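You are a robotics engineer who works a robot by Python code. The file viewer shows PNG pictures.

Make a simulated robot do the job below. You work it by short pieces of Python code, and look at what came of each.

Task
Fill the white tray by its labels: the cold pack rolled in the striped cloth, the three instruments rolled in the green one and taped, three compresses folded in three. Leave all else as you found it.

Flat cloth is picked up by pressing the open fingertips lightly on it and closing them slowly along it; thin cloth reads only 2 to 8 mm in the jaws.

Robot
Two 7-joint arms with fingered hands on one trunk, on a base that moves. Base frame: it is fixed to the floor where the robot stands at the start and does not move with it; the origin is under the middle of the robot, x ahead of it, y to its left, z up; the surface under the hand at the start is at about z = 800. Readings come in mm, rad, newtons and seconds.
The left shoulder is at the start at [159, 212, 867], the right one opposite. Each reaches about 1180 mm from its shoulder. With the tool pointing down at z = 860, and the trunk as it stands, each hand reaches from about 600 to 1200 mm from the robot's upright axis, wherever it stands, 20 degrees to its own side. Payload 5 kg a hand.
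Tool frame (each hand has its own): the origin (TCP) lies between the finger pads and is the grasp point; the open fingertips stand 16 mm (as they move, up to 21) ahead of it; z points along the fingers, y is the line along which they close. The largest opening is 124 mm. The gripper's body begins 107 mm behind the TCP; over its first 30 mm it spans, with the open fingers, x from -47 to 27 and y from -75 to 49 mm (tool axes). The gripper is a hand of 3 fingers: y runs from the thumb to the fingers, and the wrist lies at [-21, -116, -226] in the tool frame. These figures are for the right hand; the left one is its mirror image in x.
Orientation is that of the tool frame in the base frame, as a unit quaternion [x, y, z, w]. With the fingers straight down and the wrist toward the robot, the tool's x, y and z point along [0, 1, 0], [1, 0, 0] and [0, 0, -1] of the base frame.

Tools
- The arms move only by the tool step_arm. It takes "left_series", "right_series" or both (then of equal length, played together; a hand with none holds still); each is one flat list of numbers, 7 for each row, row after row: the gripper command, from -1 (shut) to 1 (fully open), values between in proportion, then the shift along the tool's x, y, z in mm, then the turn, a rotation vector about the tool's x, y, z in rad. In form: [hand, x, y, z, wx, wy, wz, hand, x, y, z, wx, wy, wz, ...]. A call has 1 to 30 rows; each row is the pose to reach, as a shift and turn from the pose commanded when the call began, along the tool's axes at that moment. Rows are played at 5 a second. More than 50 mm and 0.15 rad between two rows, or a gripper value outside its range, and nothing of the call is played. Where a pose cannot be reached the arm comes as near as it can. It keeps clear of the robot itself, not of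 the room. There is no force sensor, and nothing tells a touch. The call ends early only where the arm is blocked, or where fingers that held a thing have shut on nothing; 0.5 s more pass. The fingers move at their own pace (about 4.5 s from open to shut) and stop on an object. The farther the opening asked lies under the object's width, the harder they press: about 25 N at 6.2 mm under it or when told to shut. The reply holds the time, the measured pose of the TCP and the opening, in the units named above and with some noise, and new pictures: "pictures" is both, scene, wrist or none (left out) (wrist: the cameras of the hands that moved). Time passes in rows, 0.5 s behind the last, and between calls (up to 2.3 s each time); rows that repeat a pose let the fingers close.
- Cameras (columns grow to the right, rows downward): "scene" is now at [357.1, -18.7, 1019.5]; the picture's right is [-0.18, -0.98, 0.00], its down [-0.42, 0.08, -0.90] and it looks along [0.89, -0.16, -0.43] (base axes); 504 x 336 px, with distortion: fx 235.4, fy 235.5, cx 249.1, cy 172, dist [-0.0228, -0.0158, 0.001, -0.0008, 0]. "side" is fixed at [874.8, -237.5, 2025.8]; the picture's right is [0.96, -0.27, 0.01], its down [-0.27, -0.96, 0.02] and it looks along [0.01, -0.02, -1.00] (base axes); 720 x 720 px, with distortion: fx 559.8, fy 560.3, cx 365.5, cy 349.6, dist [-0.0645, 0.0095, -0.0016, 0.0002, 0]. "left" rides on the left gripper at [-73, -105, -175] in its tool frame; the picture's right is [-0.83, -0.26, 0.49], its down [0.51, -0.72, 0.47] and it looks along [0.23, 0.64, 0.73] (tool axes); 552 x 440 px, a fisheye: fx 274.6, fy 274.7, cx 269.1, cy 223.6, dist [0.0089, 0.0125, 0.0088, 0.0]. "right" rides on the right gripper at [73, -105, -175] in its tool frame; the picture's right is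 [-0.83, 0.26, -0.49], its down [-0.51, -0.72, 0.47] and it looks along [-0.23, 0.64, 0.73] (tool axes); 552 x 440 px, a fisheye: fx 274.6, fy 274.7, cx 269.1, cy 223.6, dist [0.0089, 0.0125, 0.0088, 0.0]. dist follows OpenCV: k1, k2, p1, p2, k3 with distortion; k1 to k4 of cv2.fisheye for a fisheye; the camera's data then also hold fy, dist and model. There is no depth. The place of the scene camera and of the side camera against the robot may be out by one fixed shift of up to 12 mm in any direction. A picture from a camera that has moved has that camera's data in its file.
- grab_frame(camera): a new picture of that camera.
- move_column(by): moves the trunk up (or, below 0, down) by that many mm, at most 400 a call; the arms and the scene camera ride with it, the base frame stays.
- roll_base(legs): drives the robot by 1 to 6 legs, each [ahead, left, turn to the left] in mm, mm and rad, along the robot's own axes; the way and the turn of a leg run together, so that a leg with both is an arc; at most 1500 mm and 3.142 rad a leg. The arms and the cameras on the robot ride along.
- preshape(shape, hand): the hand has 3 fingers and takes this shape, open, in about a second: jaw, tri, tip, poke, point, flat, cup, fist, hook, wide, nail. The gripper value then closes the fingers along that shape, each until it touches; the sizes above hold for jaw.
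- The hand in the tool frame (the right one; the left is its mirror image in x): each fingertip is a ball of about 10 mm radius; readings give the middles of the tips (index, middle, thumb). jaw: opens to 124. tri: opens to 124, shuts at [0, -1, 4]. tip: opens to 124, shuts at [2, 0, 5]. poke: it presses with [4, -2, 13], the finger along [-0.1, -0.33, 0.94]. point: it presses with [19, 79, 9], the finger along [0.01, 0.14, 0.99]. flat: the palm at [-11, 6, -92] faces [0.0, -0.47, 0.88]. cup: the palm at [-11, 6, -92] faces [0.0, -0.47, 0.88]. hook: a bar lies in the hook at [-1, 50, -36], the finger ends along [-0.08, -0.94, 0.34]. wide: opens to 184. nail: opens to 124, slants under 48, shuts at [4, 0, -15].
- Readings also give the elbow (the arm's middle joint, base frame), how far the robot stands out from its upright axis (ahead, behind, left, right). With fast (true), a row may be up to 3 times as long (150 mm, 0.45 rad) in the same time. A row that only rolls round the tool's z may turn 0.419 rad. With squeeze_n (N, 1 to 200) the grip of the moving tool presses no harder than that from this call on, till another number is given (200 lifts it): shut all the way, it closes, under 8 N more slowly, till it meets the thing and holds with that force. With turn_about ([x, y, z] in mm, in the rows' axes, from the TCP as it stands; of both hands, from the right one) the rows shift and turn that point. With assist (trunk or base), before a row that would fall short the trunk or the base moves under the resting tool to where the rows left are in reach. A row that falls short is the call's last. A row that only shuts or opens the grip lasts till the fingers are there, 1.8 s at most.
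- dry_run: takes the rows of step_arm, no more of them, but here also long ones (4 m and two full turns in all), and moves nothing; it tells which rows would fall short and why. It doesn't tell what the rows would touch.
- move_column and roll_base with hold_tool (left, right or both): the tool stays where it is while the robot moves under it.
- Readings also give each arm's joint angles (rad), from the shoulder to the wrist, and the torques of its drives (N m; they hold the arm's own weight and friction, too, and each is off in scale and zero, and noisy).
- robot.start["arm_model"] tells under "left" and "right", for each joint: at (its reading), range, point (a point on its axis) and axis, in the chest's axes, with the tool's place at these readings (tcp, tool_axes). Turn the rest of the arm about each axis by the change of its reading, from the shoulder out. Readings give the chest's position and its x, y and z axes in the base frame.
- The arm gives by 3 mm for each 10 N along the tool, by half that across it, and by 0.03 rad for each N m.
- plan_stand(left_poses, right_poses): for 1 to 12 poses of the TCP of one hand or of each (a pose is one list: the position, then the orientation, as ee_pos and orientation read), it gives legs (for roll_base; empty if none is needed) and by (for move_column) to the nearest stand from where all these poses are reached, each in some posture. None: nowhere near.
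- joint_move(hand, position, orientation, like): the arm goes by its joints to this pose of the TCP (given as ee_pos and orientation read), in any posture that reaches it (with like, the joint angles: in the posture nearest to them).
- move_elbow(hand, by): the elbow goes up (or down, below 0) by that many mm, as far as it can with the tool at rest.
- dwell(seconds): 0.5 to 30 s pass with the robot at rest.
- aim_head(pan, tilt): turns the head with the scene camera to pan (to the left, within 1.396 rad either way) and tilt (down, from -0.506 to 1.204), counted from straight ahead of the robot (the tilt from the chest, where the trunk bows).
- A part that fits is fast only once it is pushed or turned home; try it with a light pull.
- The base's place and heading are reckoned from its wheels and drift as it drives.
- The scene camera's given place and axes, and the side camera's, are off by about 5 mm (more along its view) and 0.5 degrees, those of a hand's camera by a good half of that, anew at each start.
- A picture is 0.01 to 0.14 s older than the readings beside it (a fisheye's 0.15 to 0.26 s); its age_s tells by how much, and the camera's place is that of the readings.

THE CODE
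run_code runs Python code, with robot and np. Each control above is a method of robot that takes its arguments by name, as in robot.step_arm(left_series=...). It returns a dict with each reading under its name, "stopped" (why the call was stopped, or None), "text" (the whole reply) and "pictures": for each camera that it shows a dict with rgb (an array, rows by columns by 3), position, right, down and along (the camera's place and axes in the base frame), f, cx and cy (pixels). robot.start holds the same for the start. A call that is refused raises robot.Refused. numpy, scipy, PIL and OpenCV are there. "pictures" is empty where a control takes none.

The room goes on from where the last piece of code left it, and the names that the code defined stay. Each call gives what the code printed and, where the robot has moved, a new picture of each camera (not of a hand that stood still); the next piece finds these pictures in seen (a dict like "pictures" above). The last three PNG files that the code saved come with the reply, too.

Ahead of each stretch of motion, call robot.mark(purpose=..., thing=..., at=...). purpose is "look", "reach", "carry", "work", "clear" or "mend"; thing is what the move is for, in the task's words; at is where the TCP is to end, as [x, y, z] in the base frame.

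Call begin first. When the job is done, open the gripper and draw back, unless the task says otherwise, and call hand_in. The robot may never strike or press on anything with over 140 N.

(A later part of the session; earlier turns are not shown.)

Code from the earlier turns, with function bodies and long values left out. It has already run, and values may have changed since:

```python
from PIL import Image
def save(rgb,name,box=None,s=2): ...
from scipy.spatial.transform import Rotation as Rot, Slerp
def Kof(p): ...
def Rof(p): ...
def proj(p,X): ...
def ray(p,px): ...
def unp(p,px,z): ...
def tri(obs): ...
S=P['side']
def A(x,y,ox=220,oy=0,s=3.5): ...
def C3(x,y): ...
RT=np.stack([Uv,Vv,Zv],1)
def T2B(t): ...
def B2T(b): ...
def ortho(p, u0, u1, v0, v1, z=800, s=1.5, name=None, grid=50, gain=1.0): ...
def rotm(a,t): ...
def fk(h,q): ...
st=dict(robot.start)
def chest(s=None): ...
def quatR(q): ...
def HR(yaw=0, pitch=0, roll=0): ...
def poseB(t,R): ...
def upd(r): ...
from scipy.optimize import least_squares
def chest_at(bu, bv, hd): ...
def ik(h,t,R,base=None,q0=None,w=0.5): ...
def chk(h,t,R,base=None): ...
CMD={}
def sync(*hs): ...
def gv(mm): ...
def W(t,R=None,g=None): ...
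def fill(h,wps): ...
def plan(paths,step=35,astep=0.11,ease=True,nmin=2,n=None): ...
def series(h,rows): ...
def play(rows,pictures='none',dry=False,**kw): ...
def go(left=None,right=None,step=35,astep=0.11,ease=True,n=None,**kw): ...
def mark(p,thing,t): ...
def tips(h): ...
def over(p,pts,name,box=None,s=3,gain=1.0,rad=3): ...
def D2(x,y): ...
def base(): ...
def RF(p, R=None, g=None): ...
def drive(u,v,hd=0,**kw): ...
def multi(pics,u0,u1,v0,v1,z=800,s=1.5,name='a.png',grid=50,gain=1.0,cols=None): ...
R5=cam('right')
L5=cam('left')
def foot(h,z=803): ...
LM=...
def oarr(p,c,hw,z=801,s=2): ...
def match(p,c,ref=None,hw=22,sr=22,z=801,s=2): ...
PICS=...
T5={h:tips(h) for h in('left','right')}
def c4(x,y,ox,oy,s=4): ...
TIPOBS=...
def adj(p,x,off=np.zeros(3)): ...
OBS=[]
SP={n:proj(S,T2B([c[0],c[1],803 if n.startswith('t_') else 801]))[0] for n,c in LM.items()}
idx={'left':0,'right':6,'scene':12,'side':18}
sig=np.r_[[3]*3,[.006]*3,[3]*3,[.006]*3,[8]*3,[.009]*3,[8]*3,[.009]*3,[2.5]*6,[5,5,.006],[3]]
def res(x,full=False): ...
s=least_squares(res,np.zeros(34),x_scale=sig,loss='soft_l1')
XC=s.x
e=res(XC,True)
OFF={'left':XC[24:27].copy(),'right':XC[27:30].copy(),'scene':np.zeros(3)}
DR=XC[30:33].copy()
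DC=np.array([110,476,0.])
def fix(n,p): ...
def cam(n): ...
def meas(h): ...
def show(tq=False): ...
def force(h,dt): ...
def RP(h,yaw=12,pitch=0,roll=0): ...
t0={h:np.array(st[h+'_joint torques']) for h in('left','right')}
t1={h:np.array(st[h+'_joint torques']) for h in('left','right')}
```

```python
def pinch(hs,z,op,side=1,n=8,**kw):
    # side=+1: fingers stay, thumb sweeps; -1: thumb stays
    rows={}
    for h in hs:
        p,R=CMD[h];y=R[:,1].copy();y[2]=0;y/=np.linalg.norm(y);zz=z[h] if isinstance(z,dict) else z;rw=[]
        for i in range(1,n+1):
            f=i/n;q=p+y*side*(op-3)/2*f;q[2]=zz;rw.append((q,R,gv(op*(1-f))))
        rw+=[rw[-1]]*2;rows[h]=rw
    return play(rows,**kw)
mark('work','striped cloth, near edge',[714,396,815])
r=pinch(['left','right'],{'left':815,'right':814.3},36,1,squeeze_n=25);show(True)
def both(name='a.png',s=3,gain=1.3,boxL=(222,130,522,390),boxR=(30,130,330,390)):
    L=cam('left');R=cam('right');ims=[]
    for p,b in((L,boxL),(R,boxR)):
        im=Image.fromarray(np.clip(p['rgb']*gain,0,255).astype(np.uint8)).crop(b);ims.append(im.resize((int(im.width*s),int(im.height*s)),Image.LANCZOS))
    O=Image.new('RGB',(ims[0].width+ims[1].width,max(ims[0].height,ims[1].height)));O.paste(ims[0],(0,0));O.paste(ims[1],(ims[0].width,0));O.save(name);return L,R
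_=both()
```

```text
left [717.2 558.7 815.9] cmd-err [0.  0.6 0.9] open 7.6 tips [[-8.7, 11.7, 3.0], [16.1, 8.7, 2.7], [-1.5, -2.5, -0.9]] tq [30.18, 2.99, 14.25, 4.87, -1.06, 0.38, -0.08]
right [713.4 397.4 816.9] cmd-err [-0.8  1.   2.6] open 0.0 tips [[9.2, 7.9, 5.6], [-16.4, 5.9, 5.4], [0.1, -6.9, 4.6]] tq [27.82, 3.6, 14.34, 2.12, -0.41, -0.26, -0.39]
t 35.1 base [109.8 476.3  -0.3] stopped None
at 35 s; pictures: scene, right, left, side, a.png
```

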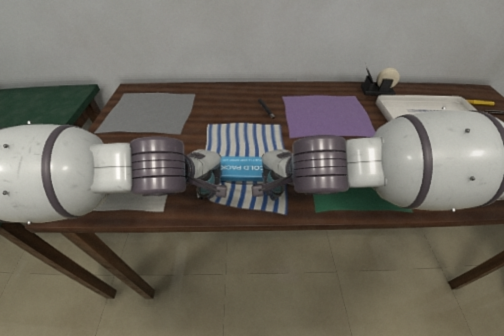

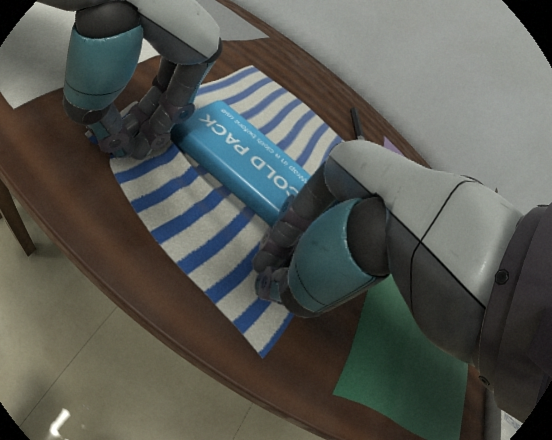

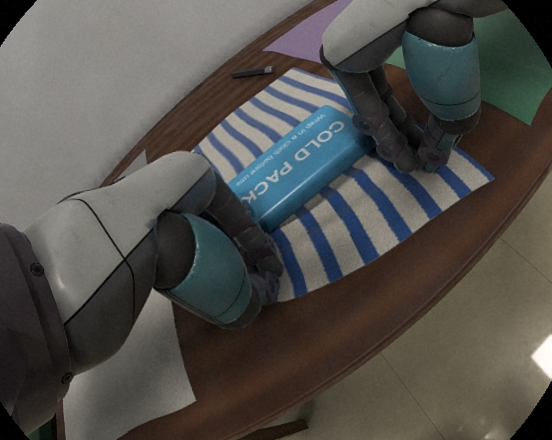

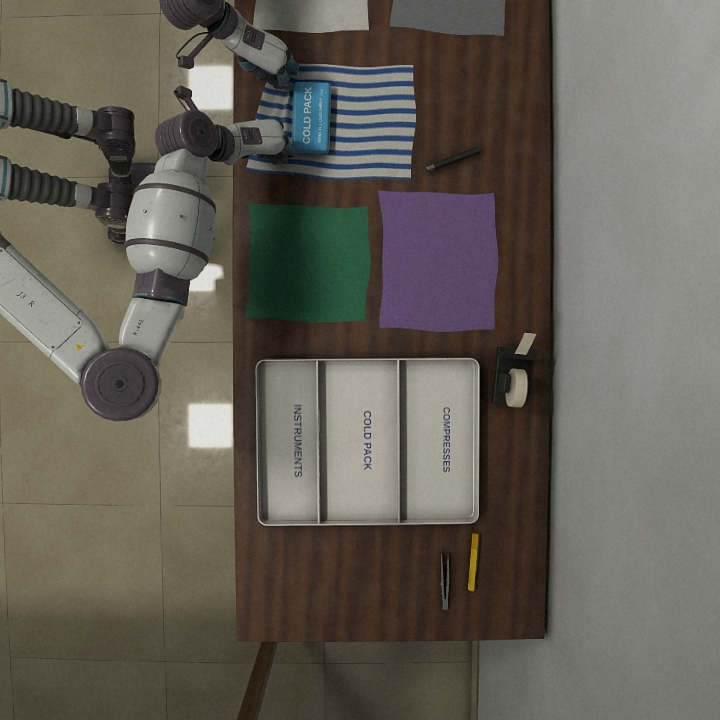

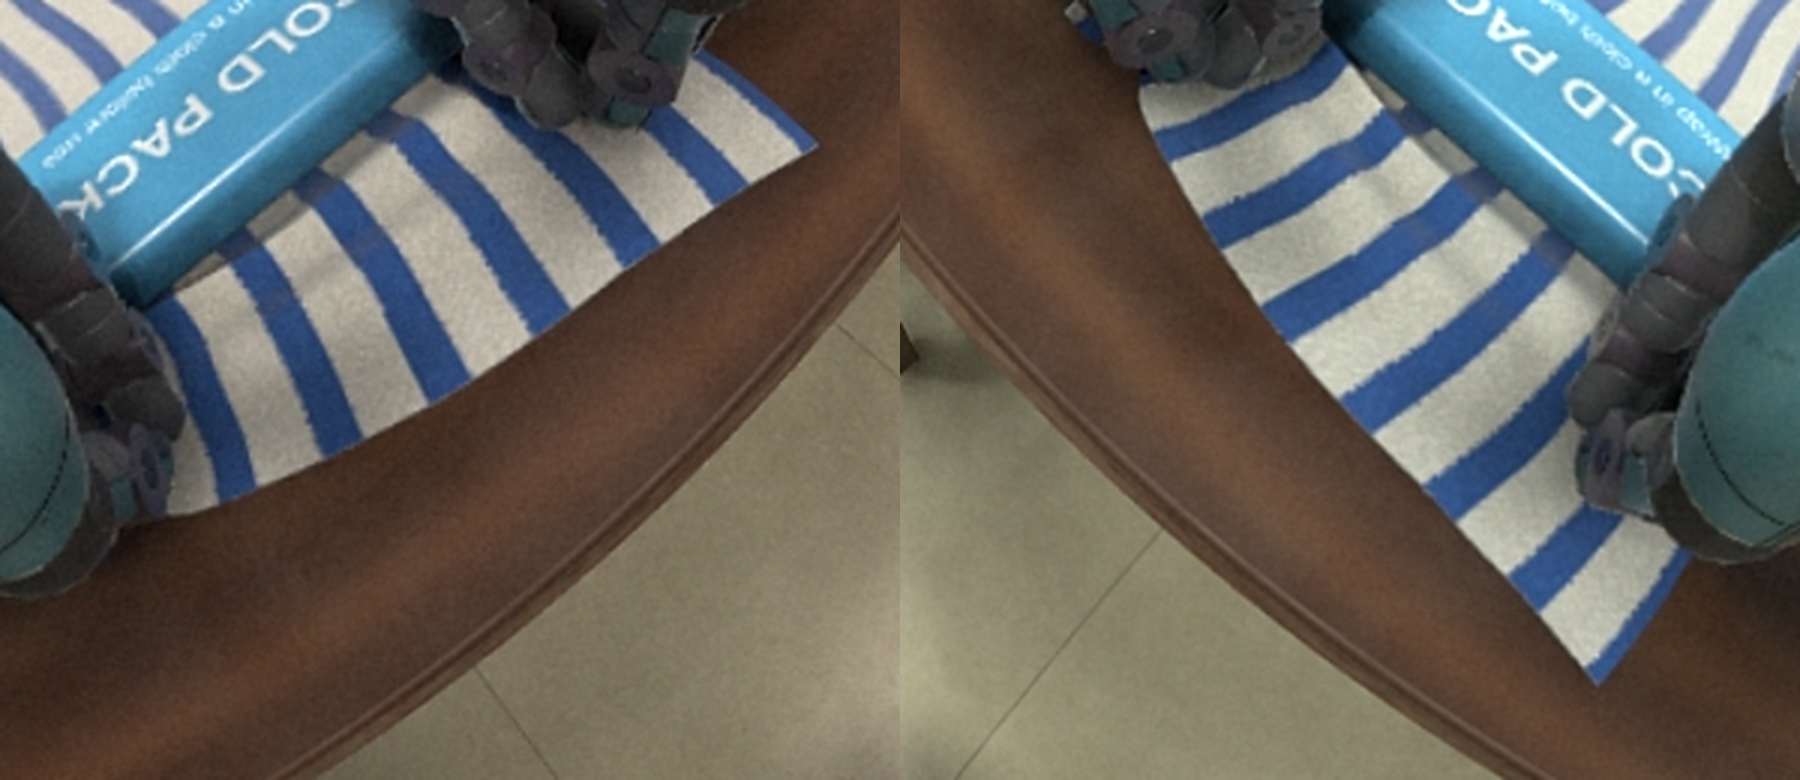

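```python
mark('mend','striped cloth, near edge',[696,393,815])
Rr=RP('right',12,5)
r=go(right=[W([710,396,826],None,gv(8)),W([702,394,828],RP('right',12,3),gv(28)),W([696,393,822],Rr,gv(38)),W([696,393,814],Rr,gv(38))],n=9);show(True)
print(tips('right'))
R6=cam('right');L6=cam('left')
multi([L6,R6],610,900,310,700,z=802,s=1.6,cols=2,gain=1.1,name='c.png')
_=both()
```

```text
left [717.3 558.7 816.2] cmd-err [0.1 0.6 1.2] open 3.4 tips [[-8.8, 10.1, 3.8], [15.6, 5.4, 1.8], [-0.8, -1.4, -0.5]] tq [29.9, 3.64, 13.57, 5.22, -0.66, 0.34, -0.13]
right [695.8 393.7 817.7] cmd-err [-0.2  0.7  3.7] open 38.4 tips [[8.6, 28.0, 4.9], [-15.2, 28.7, 5.7], [0.9, -26.5, 2.0]] tq [24.93, 3.28, 11.99, 3.1, 0.12, -0.46, -0.4]
t 37.4 base [109.9 476.3  -0.3] stopped None
[[721.8 407.9 815.1]
 [727.4 384.8 814.7]
 [670.  389.1 813.5]]
at 38 s; pictures: scene, right, left, side, c.png, a.png
```

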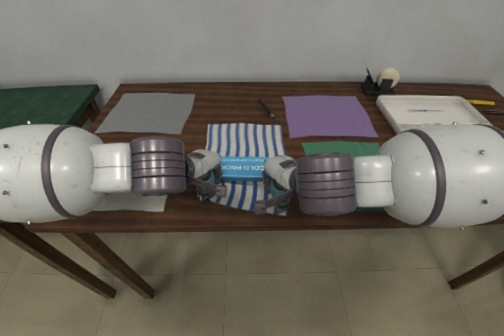

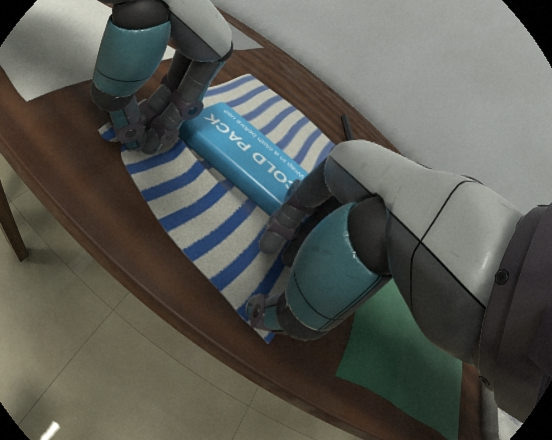

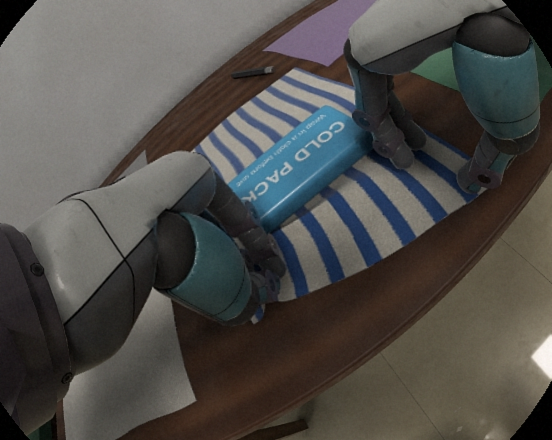

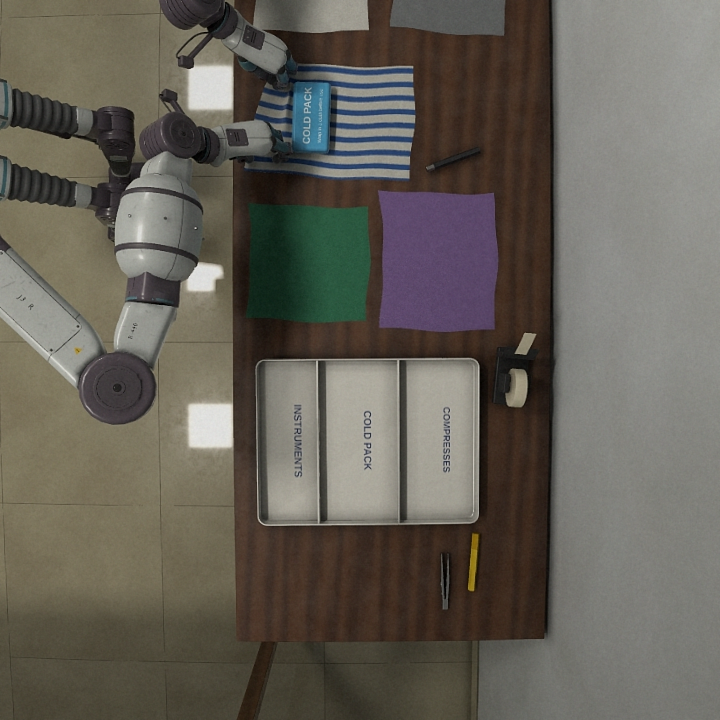

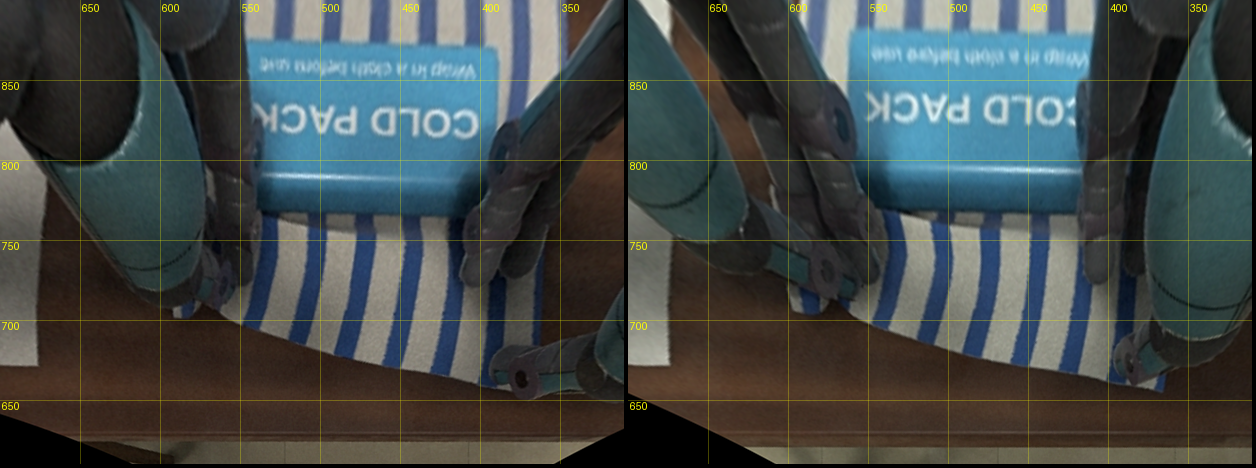

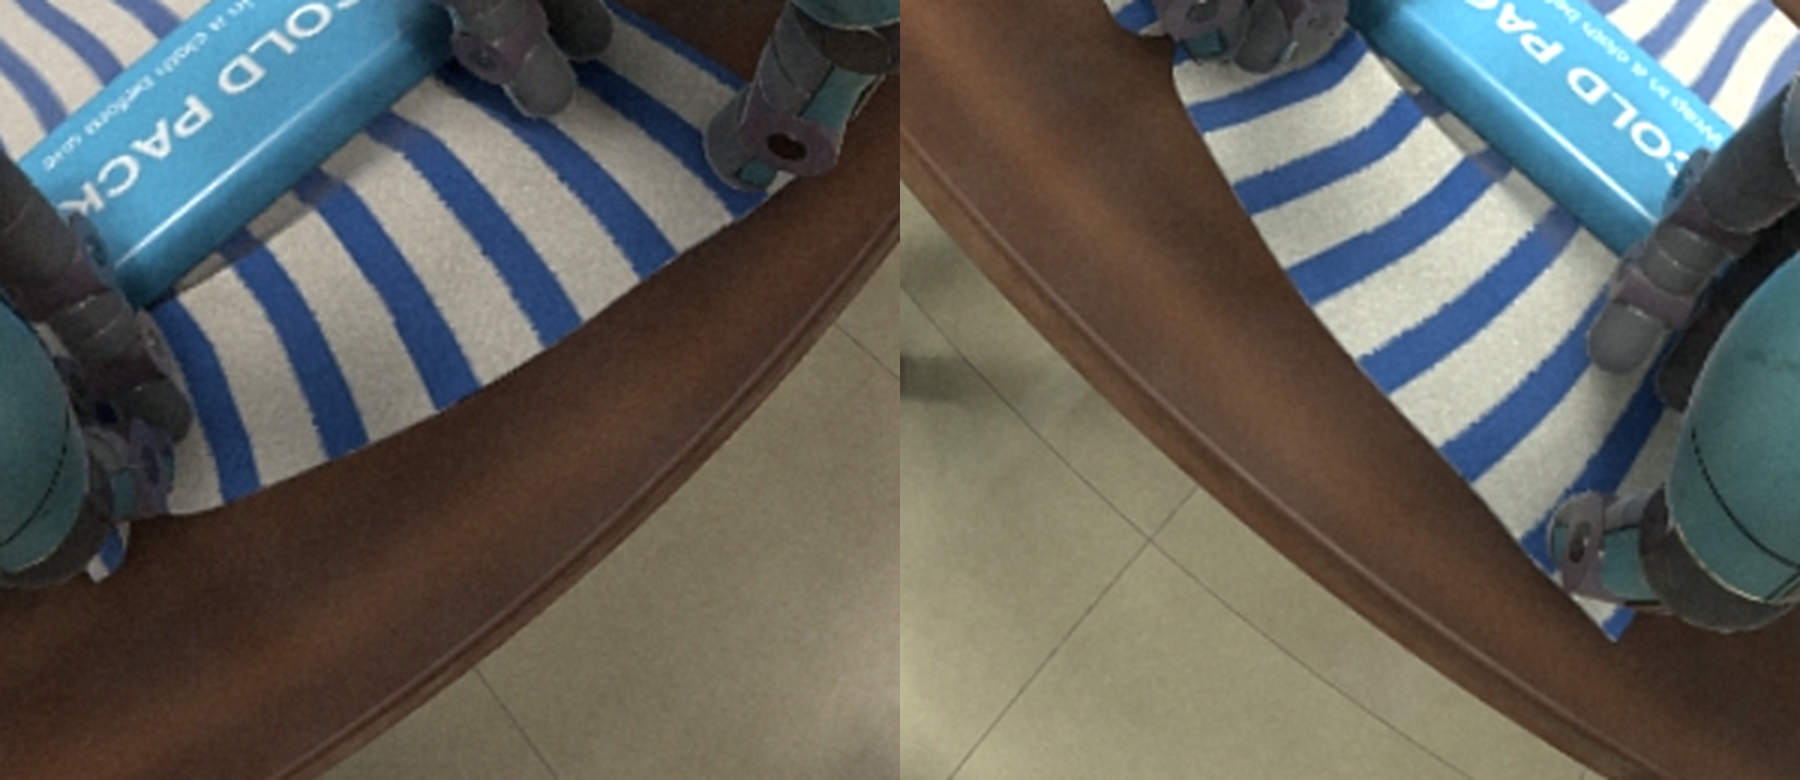

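```python
r=pinch(['right'],813.5,38,1,squeeze_n=25);show(True)
_=both()
```

```text
left [716.7 558.7 816.3] cmd-err [-0.4  0.7  1.3] open 3.4 tips [[-8.8, 10.1, 3.8], [15.6, 5.4, 1.8], [-1.1, -1.1, 0.4]] tq [29.92, 3.13, 14.02, 4.67, -0.99, 0.42, -0.11]
right [711.3 397.8 817.9] cmd-err [-1.8  1.1  4.4] open 0.0 tips [[9.0, 3.9, 4.3], [-14.5, 4.1, 5.3], [-1.7, -10.3, 3.8]] tq [25.62, 4.02, 12.48, 1.12, -0.54, -0.25, -0.32]
t 40.4 base [109.8 476.3  -0.3] stopped None
at 40 s; pictures: scene, right, side, a.png
```

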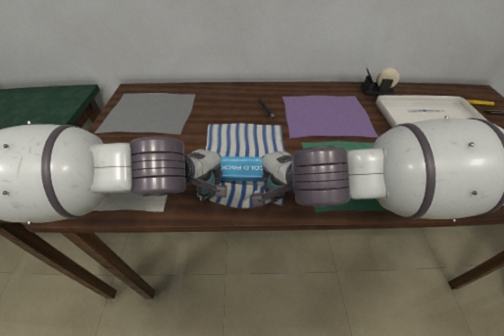

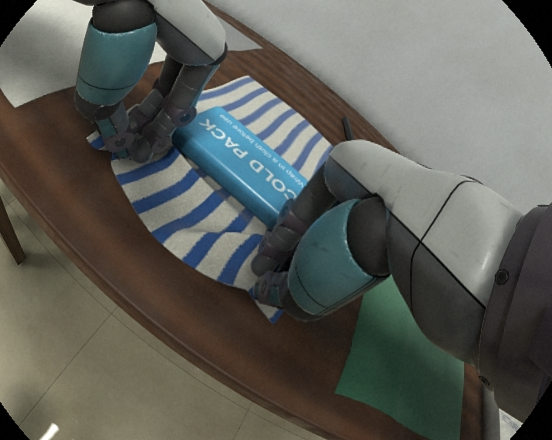

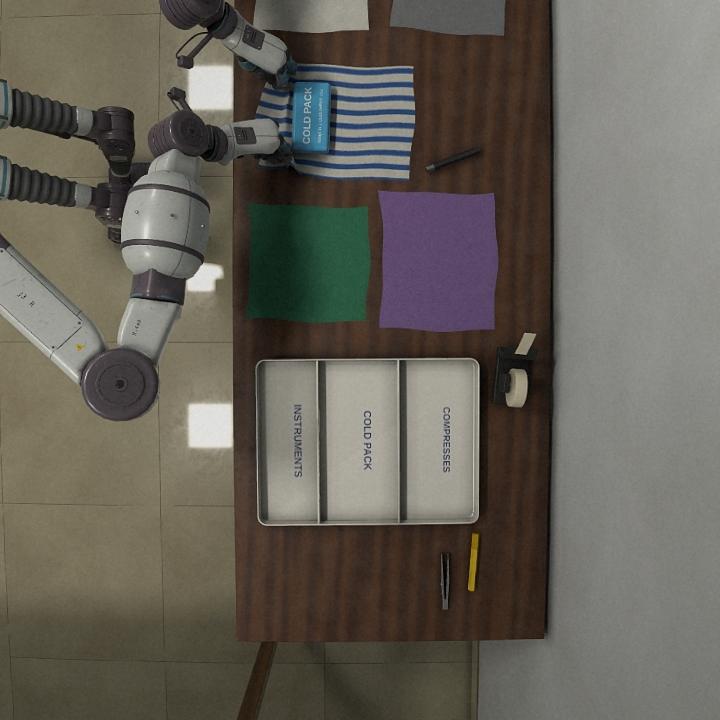

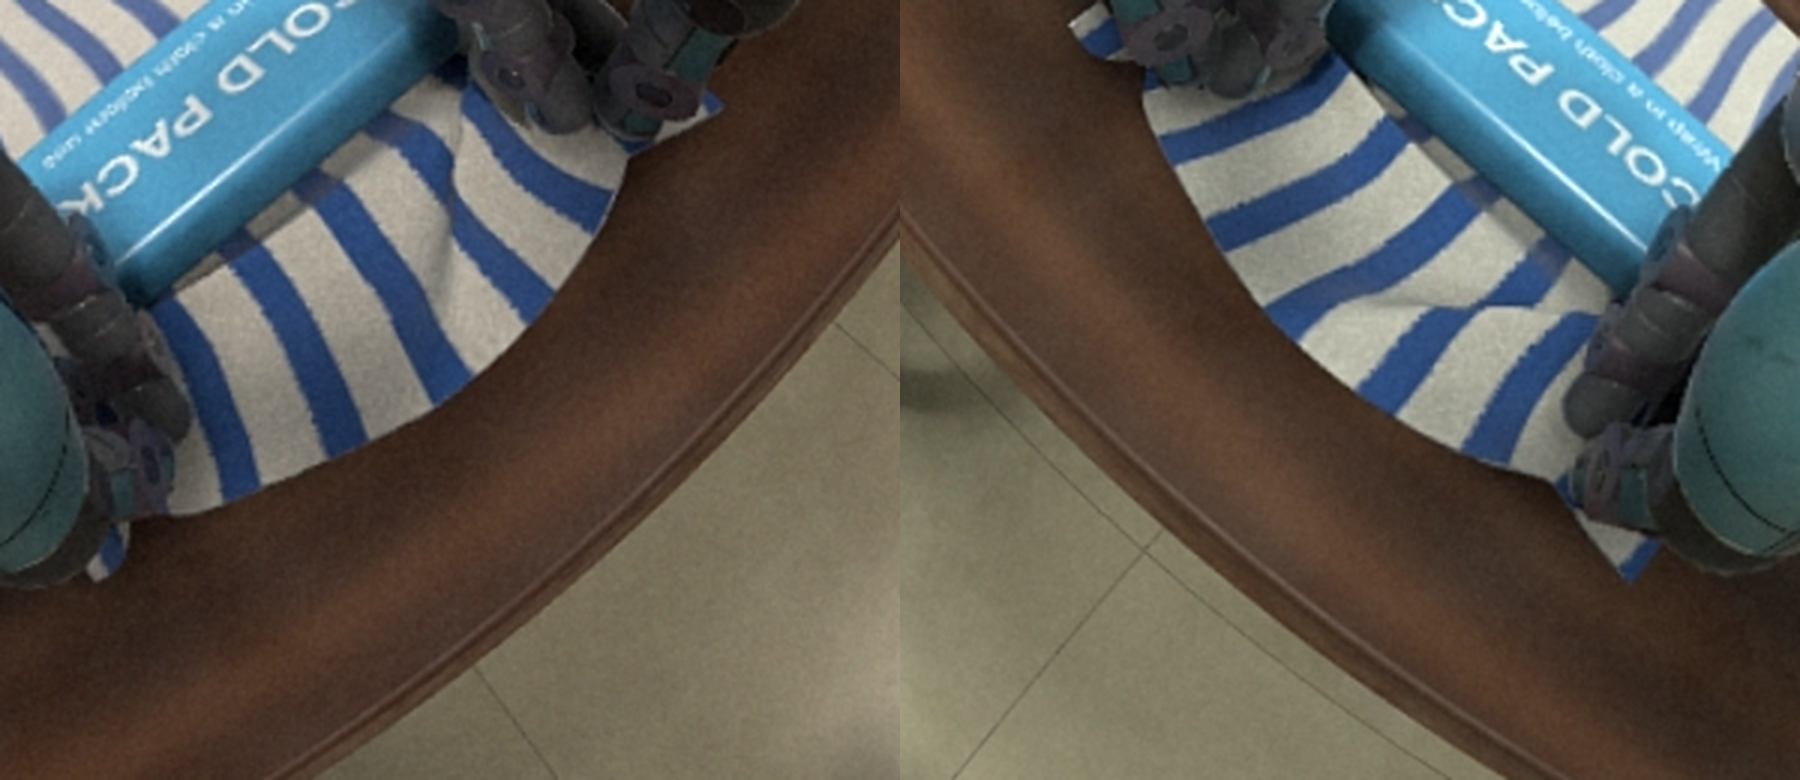

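```python
mark('work','striped cloth, near flap',[716,396,845])
r=go(left=[W([720,559,845])],right=[W([716,396,845])],step=12);show(True)
_=both()
```

```text
STOP stopped in row 5 (left hand): the held thing left the tool; the commanded pose is now the measured one t: 42.1
left_ee_pos: [841.1, 346.7, 843.6]
left_orientation: [0.855, 0.519, 0.009, 0.009]
left_opening: 0.0
left_shape: jaw
left_fingertips: [[-8.3, 7.0, 5.1], [16.3, 3.5, 3.8], [1.3, -5.6, 3.6]]
left_joint angles: [1.885, 0.887, -1.599, 2.318, 0.668, -1.326, 1.33]
left_joint torques: [30.51, 2.13, 14.82, 3.94, -1.13, 0.46, -0.08]
left_elbow: [770.9, 860.9, 1099.0]
right_ee_pos: [798.1, 189.4, 846.1]
right_orientation: [0.728, 0.684, 0.024, 0.035]
right_opening: 0.0
right_shape: jaw
right_fingertips: [[9.7, 6.0, 5.6], [-15.9, 6.4, 5.6], [-2.1, -7.1, 2.5]]
right_joint angles: [2.002, 0.878, -1.749, 2.342, -2.546, 1.283, -1.709]
right_joint torques: [29.48, 2.61, 16.57, 2.31, -1.18, -0.56, -0.22]
right_elbow: [478.2, -216.8, 1130.9]
left joints allow a turn about the tool's z of: [4.189, -1.571]
right joints allow a turn about the tool's z of: [1.047, -0.873]
trunk travel left (down, up): [-370.0, 193.0]
robot x, y, heading: [233.1, 429.6, -0.275]
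stands out: [670.0, 280.0, 640.0, 640.0]
chest position: [294.7, 412.6, 1187.1]
chest axes: [[0.8213, -0.2296, -0.5222], [0.2692, 0.9631, 0.0], [0.5029, -0.1406, 0.8528]]
head pan, tilt: [0.002, 0.848]
stopped in row 5 (left hand): the held thing left the tool; the commanded pose is now the measured one
left [719.8 559.5 845.2] cmd-err [0. 0. 0.] open 0.0 tips [[-8.3, 7.0, 5.1], [16.3, 3.5, 3.8], [1.3, -5.6, 3.6]] tq [30.51, 2.13, 14.82, 3.94, -1.13, 0.46, -0.08]
right [715.7 396.3 845.1] cmd-err [0. 0. 0.] open 0.0 tips [[9.7, 6.0, 5.6], [-15.9, 6.4, 5.6], [-2.1, -7.1, 2.5]] tq [29.48, 2.61, 16.57, 2.31, -1.18, -0.56, -0.22]
t 42.1 base [109.8 476.3  -0.3] stopped stopped in row 5 (left hand): the held thing left the tool; the commanded pose is now the measured one
at 42 s; pictures: scene, right, left, side, a.png
```

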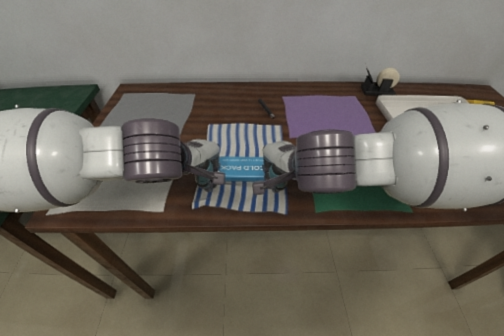

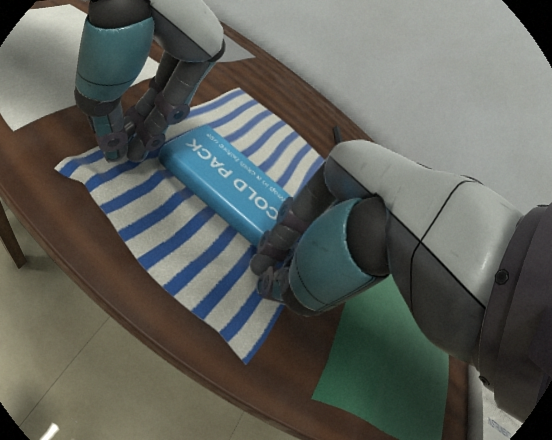

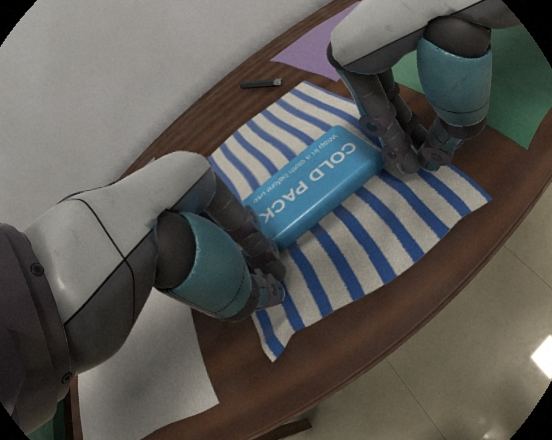

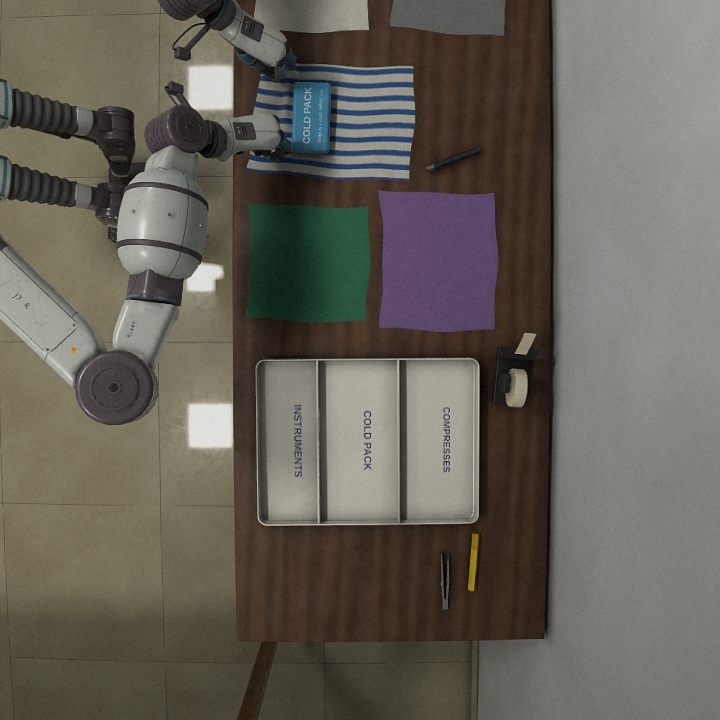

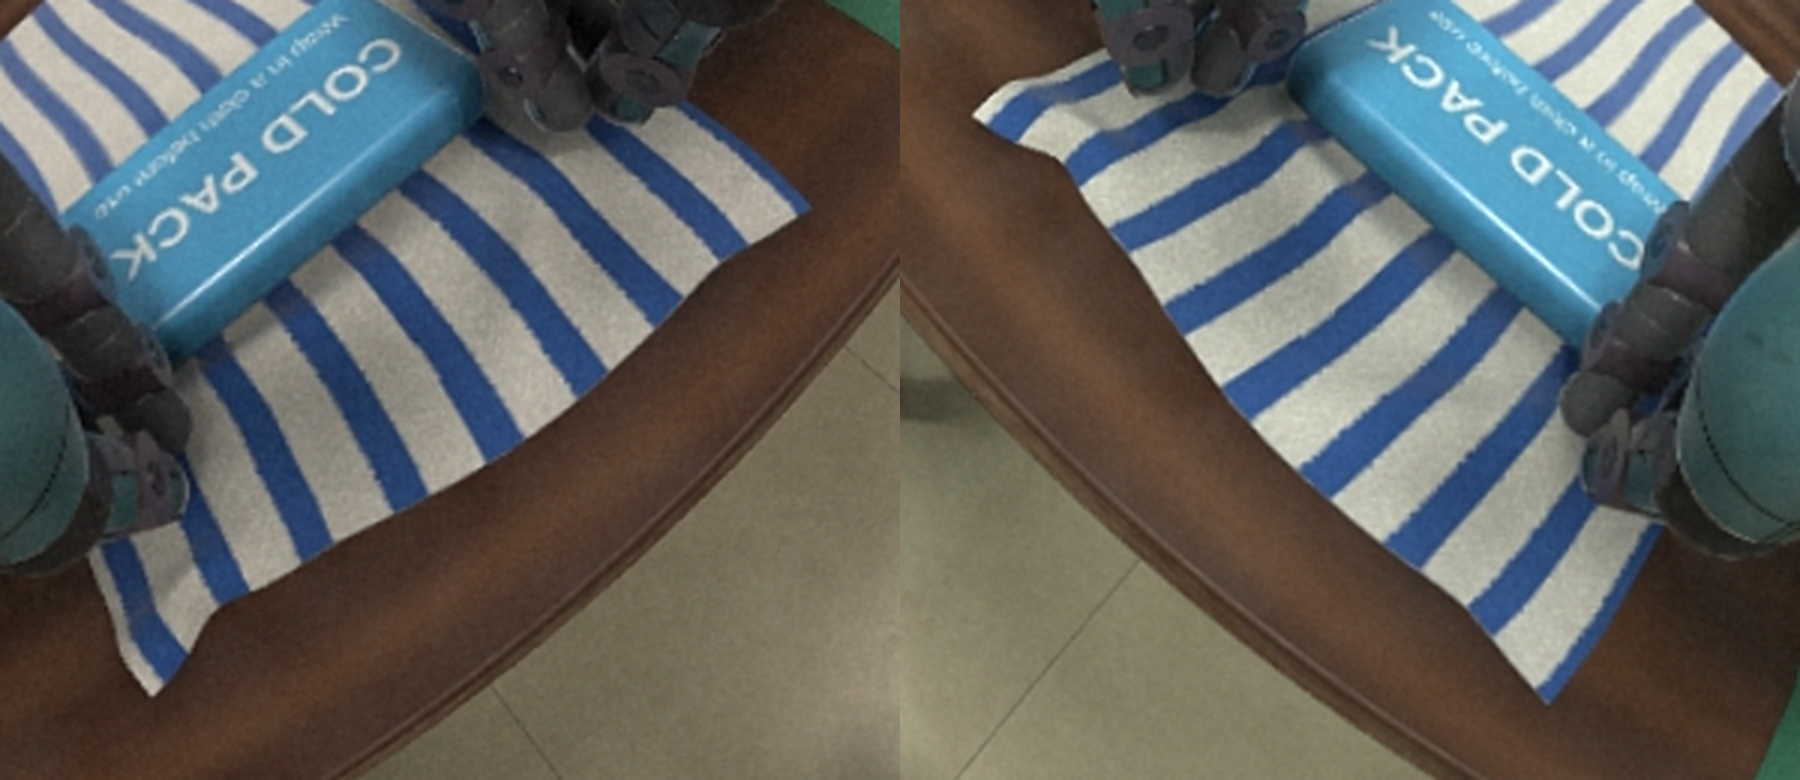

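```python
R6=cam('right');L6=cam('left')
multi([L6,R6],630,880,330,640,z=802,s=2.6,cols=2,gain=1.2,name='c.png',grid=20)
```

```text
at 42 s; pictures: c.png
```

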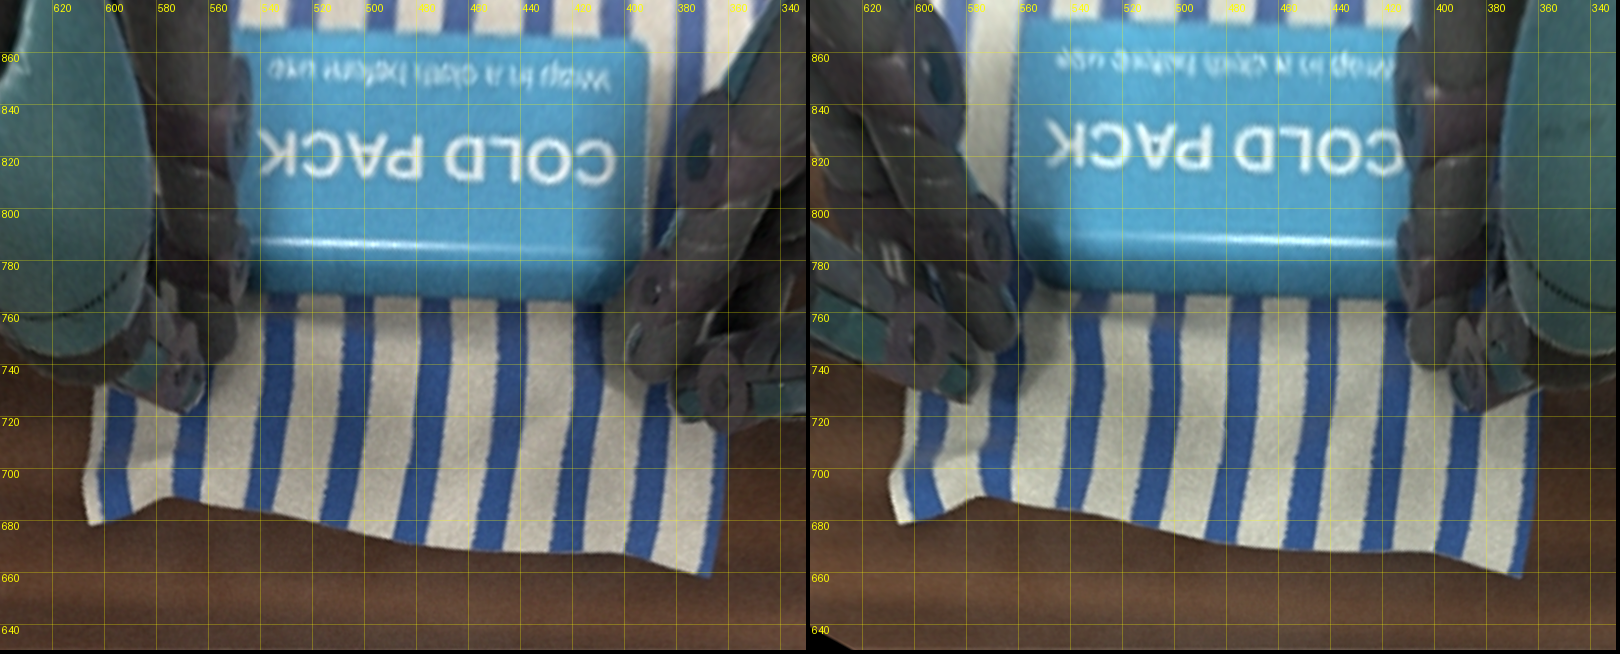

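```python
def level(h,R,bias=0.0):
    # rotate R so that the three tips (as now bent) stand level; bias>0 puts the thumb lower by that many mm
    t=np.array(st[h+'_fingertips'])@R.T;t[2,2]+=bias
    n=np.cross(t[0]-t[2],t[1]-t[2]);n/=np.linalg.norm(n);n*=np.sign(n[2]);ax=np.cross(n,[0,0,1.]);a=np.arcsin(np.linalg.norm(ax))
    return rotm(ax,a)@R if a>1e-6 else R
mark('mend','striped cloth, near edge',[705,395,812])
r=go(left=[W([721,562,843],None,gv(15)),W([721,564,826],RP('left',12,2),gv(44))],right=[W([712,396,843],None,gv(18)),W([705,395,826],RP('right',12,2.5),gv(52))],n=10);show()
print(tips('left'),tips('right'))
Rl=level('left',CMD['left'][1]);Rr=level('right',CMD['right'][1])
print(np.degrees(Rot.from_matrix(Rl@CMD['left'][1].T).as_rotvec()),np.degrees(Rot.from_matrix(Rr@CMD['right'][1].T).as_rotvec()))
r=go(left=[W([721,564,811.5],Rl)],right=[W([705,395,811],Rr)],n=3);show(True)
print(tips('left'),tips('right'))
_=both()
```

```text
left [721.1 563.4 826.6] cmd-err [ 0.1 -0.6  0.6] open 40.3 tips [[-9.4, 30.9, 4.8], [15.9, 32.2, 4.9], [-0.3, -32.0, 4.3]] 
right [704.8 395.4 826.3] cmd-err [-0.2  0.4  0.3] open 50.5 tips [[8.2, 34.6, 4.4], [-16.0, 34.7, 5.3], [-0.4, -35.6, 2.8]] 
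t 44.6 base [109.8 476.3  -0.3] stopped None
[[749.5 547.8 822.7]
 [756.  572.3 822.9]
 [689.9 569.7 821.3]] [[737.1 410.6 823.3]
 [742.3 386.9 822.5]
 [670.2 387.6 822.1]]
[0.1 1.5 0. ] [-1.8  0.5 -0. ]
left [719.7 563.7 816.8] cmd-err [-1.3 -0.3  5.3] open 43.7 tips [[-8.4, 32.5, 4.9], [15.9, 32.2, 4.9], [0.9, -32.1, 3.7]] tq [25.71, 3.44, 10.19, 2.79, -0.26, 0.13, -0.18]
right [704.1 395.4 816.5] cmd-err [-0.9  0.4  5.5] open 52.1 tips [[8.2, 34.6, 4.4], [-16.0, 35.4, 5.1], [-0.4, -35.6, 2.8]] tq [24.65, 3.46, 11.23, 1.07, -0.22, -0.07, -0.48]
t 45.7 base [109.8 476.3  -0.3] stopped None
[[749.8 548.7 812.2]
 [754.6 572.5 812.3]
 [688.6 571.3 812.8]] [[736.3 410.5 812.5]
 [742.2 387.  812.6]
 [669.4 387.5 813.1]]
at 46 s; pictures: scene, right, left, side, a.png
```

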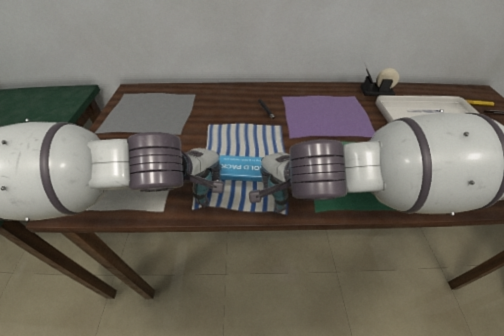

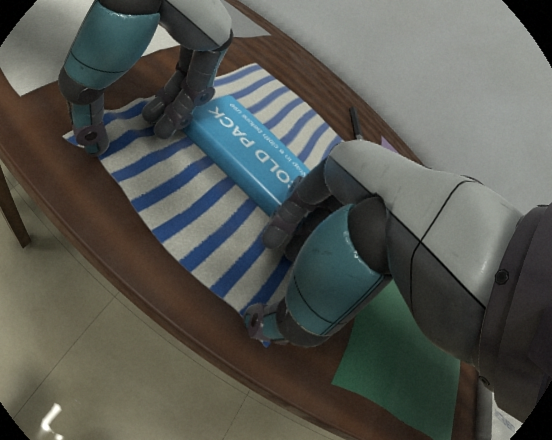

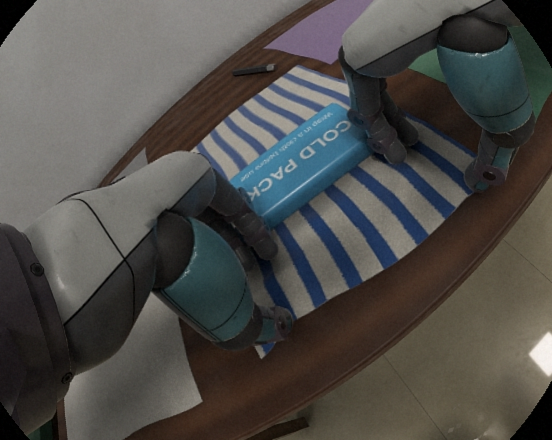

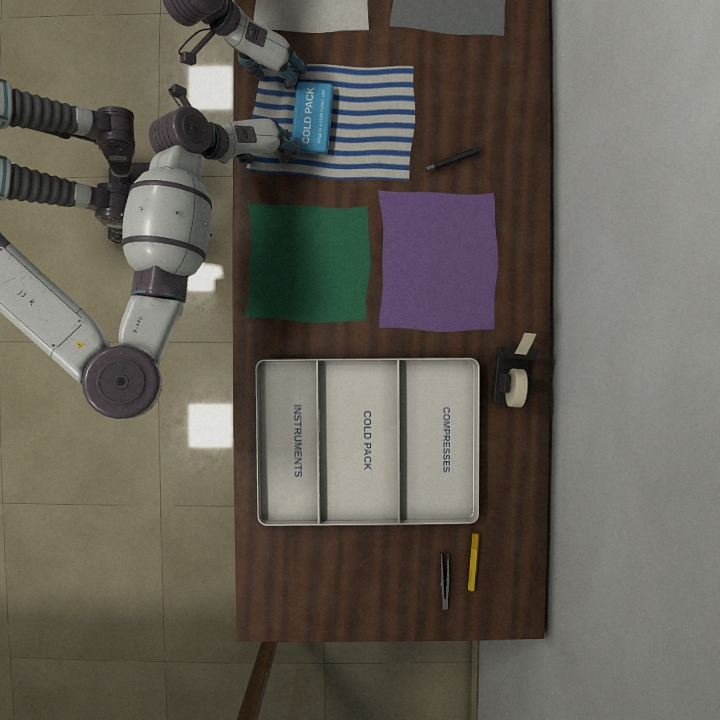

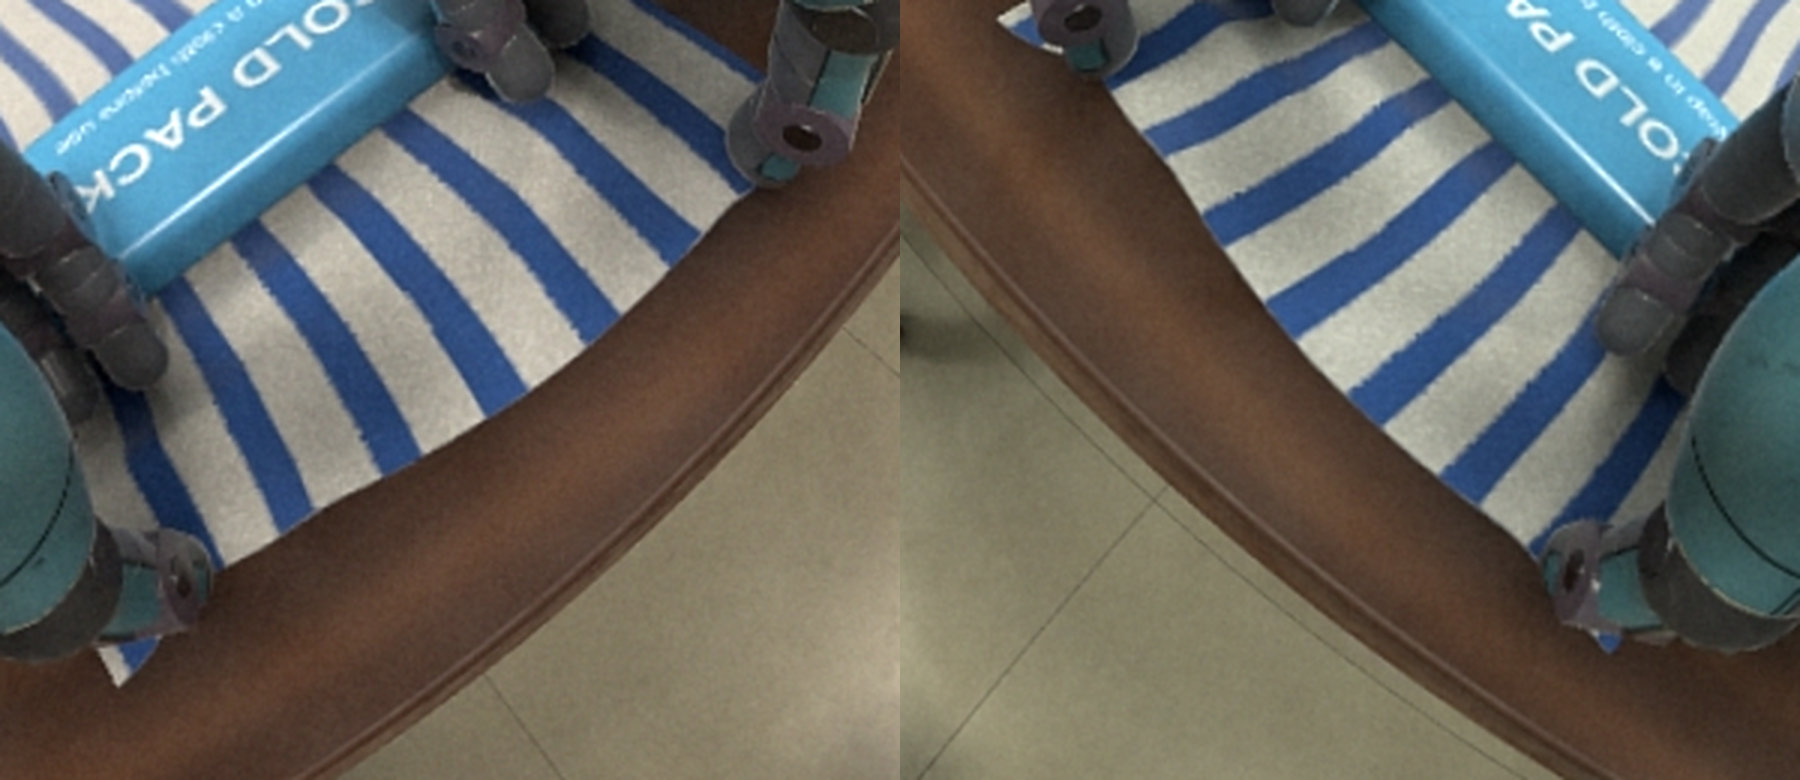

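```python
def sweep(spec,side=1,n=7,hold=0,**kw):
    # spec: hand -> (from opening, to opening, z)
    rows={}
    for h,(o0,o1,zz) in spec.items():
        p,R=CMD[h];y=R[:,1].copy();y[2]=0;y/=np.linalg.norm(y);rw=[]
        for i in range(1,n+1):
            f=i/n;q=p+y*side*(o0-o1)/2*f;q[2]=zz;rw.append((q,R,gv(o0+(o1-o0)*f)))
        rows[h]=rw+[rw[-1]]*hold
    return play(rows,**kw)
mark('work','striped cloth, near edge',[722,398,811])
r=sweep({'left':(44,16,811.5),'right':(52,18,811)},side=0.8,n=8);show(True)
print(tips('left'),tips('right'))
_=both(boxL=(222,100,522,360),boxR=(30,100,330,360))
```

```text
left [731.4 561.9 814.5] cmd-err [-0.5  0.2  3. ] open 16.3 tips [[-9.2, 11.8, 1.7], [16.8, 13.7, 3.3], [-0.1, -7.6, 1.4]] tq [28.37, 3.94, 12.12, 3.58, -0.63, 0.21, -0.19]
right [718.2 398.  813.9] cmd-err [-0.1  0.2  2.9] open 17.9 tips [[7.8, 10.9, 3.1], [-14.4, 16.8, 3.5], [0.2, -8.2, -0.2]] tq [27.56, 3.29, 13.98, 1.68, -0.55, -0.38, -0.33]
t 47.8 base [109.8 476.3  -0.3] stopped None
[[741.  550.4 812.9]
 [748.4 575.4 811.4]
 [724.  563.4 813. ]] [[727.3 407.8 810.9]
 [737.7 387.4 811.3]
 [710.1 396.5 813.9]]
at 48 s; pictures: scene, right, left, side, a.png
```

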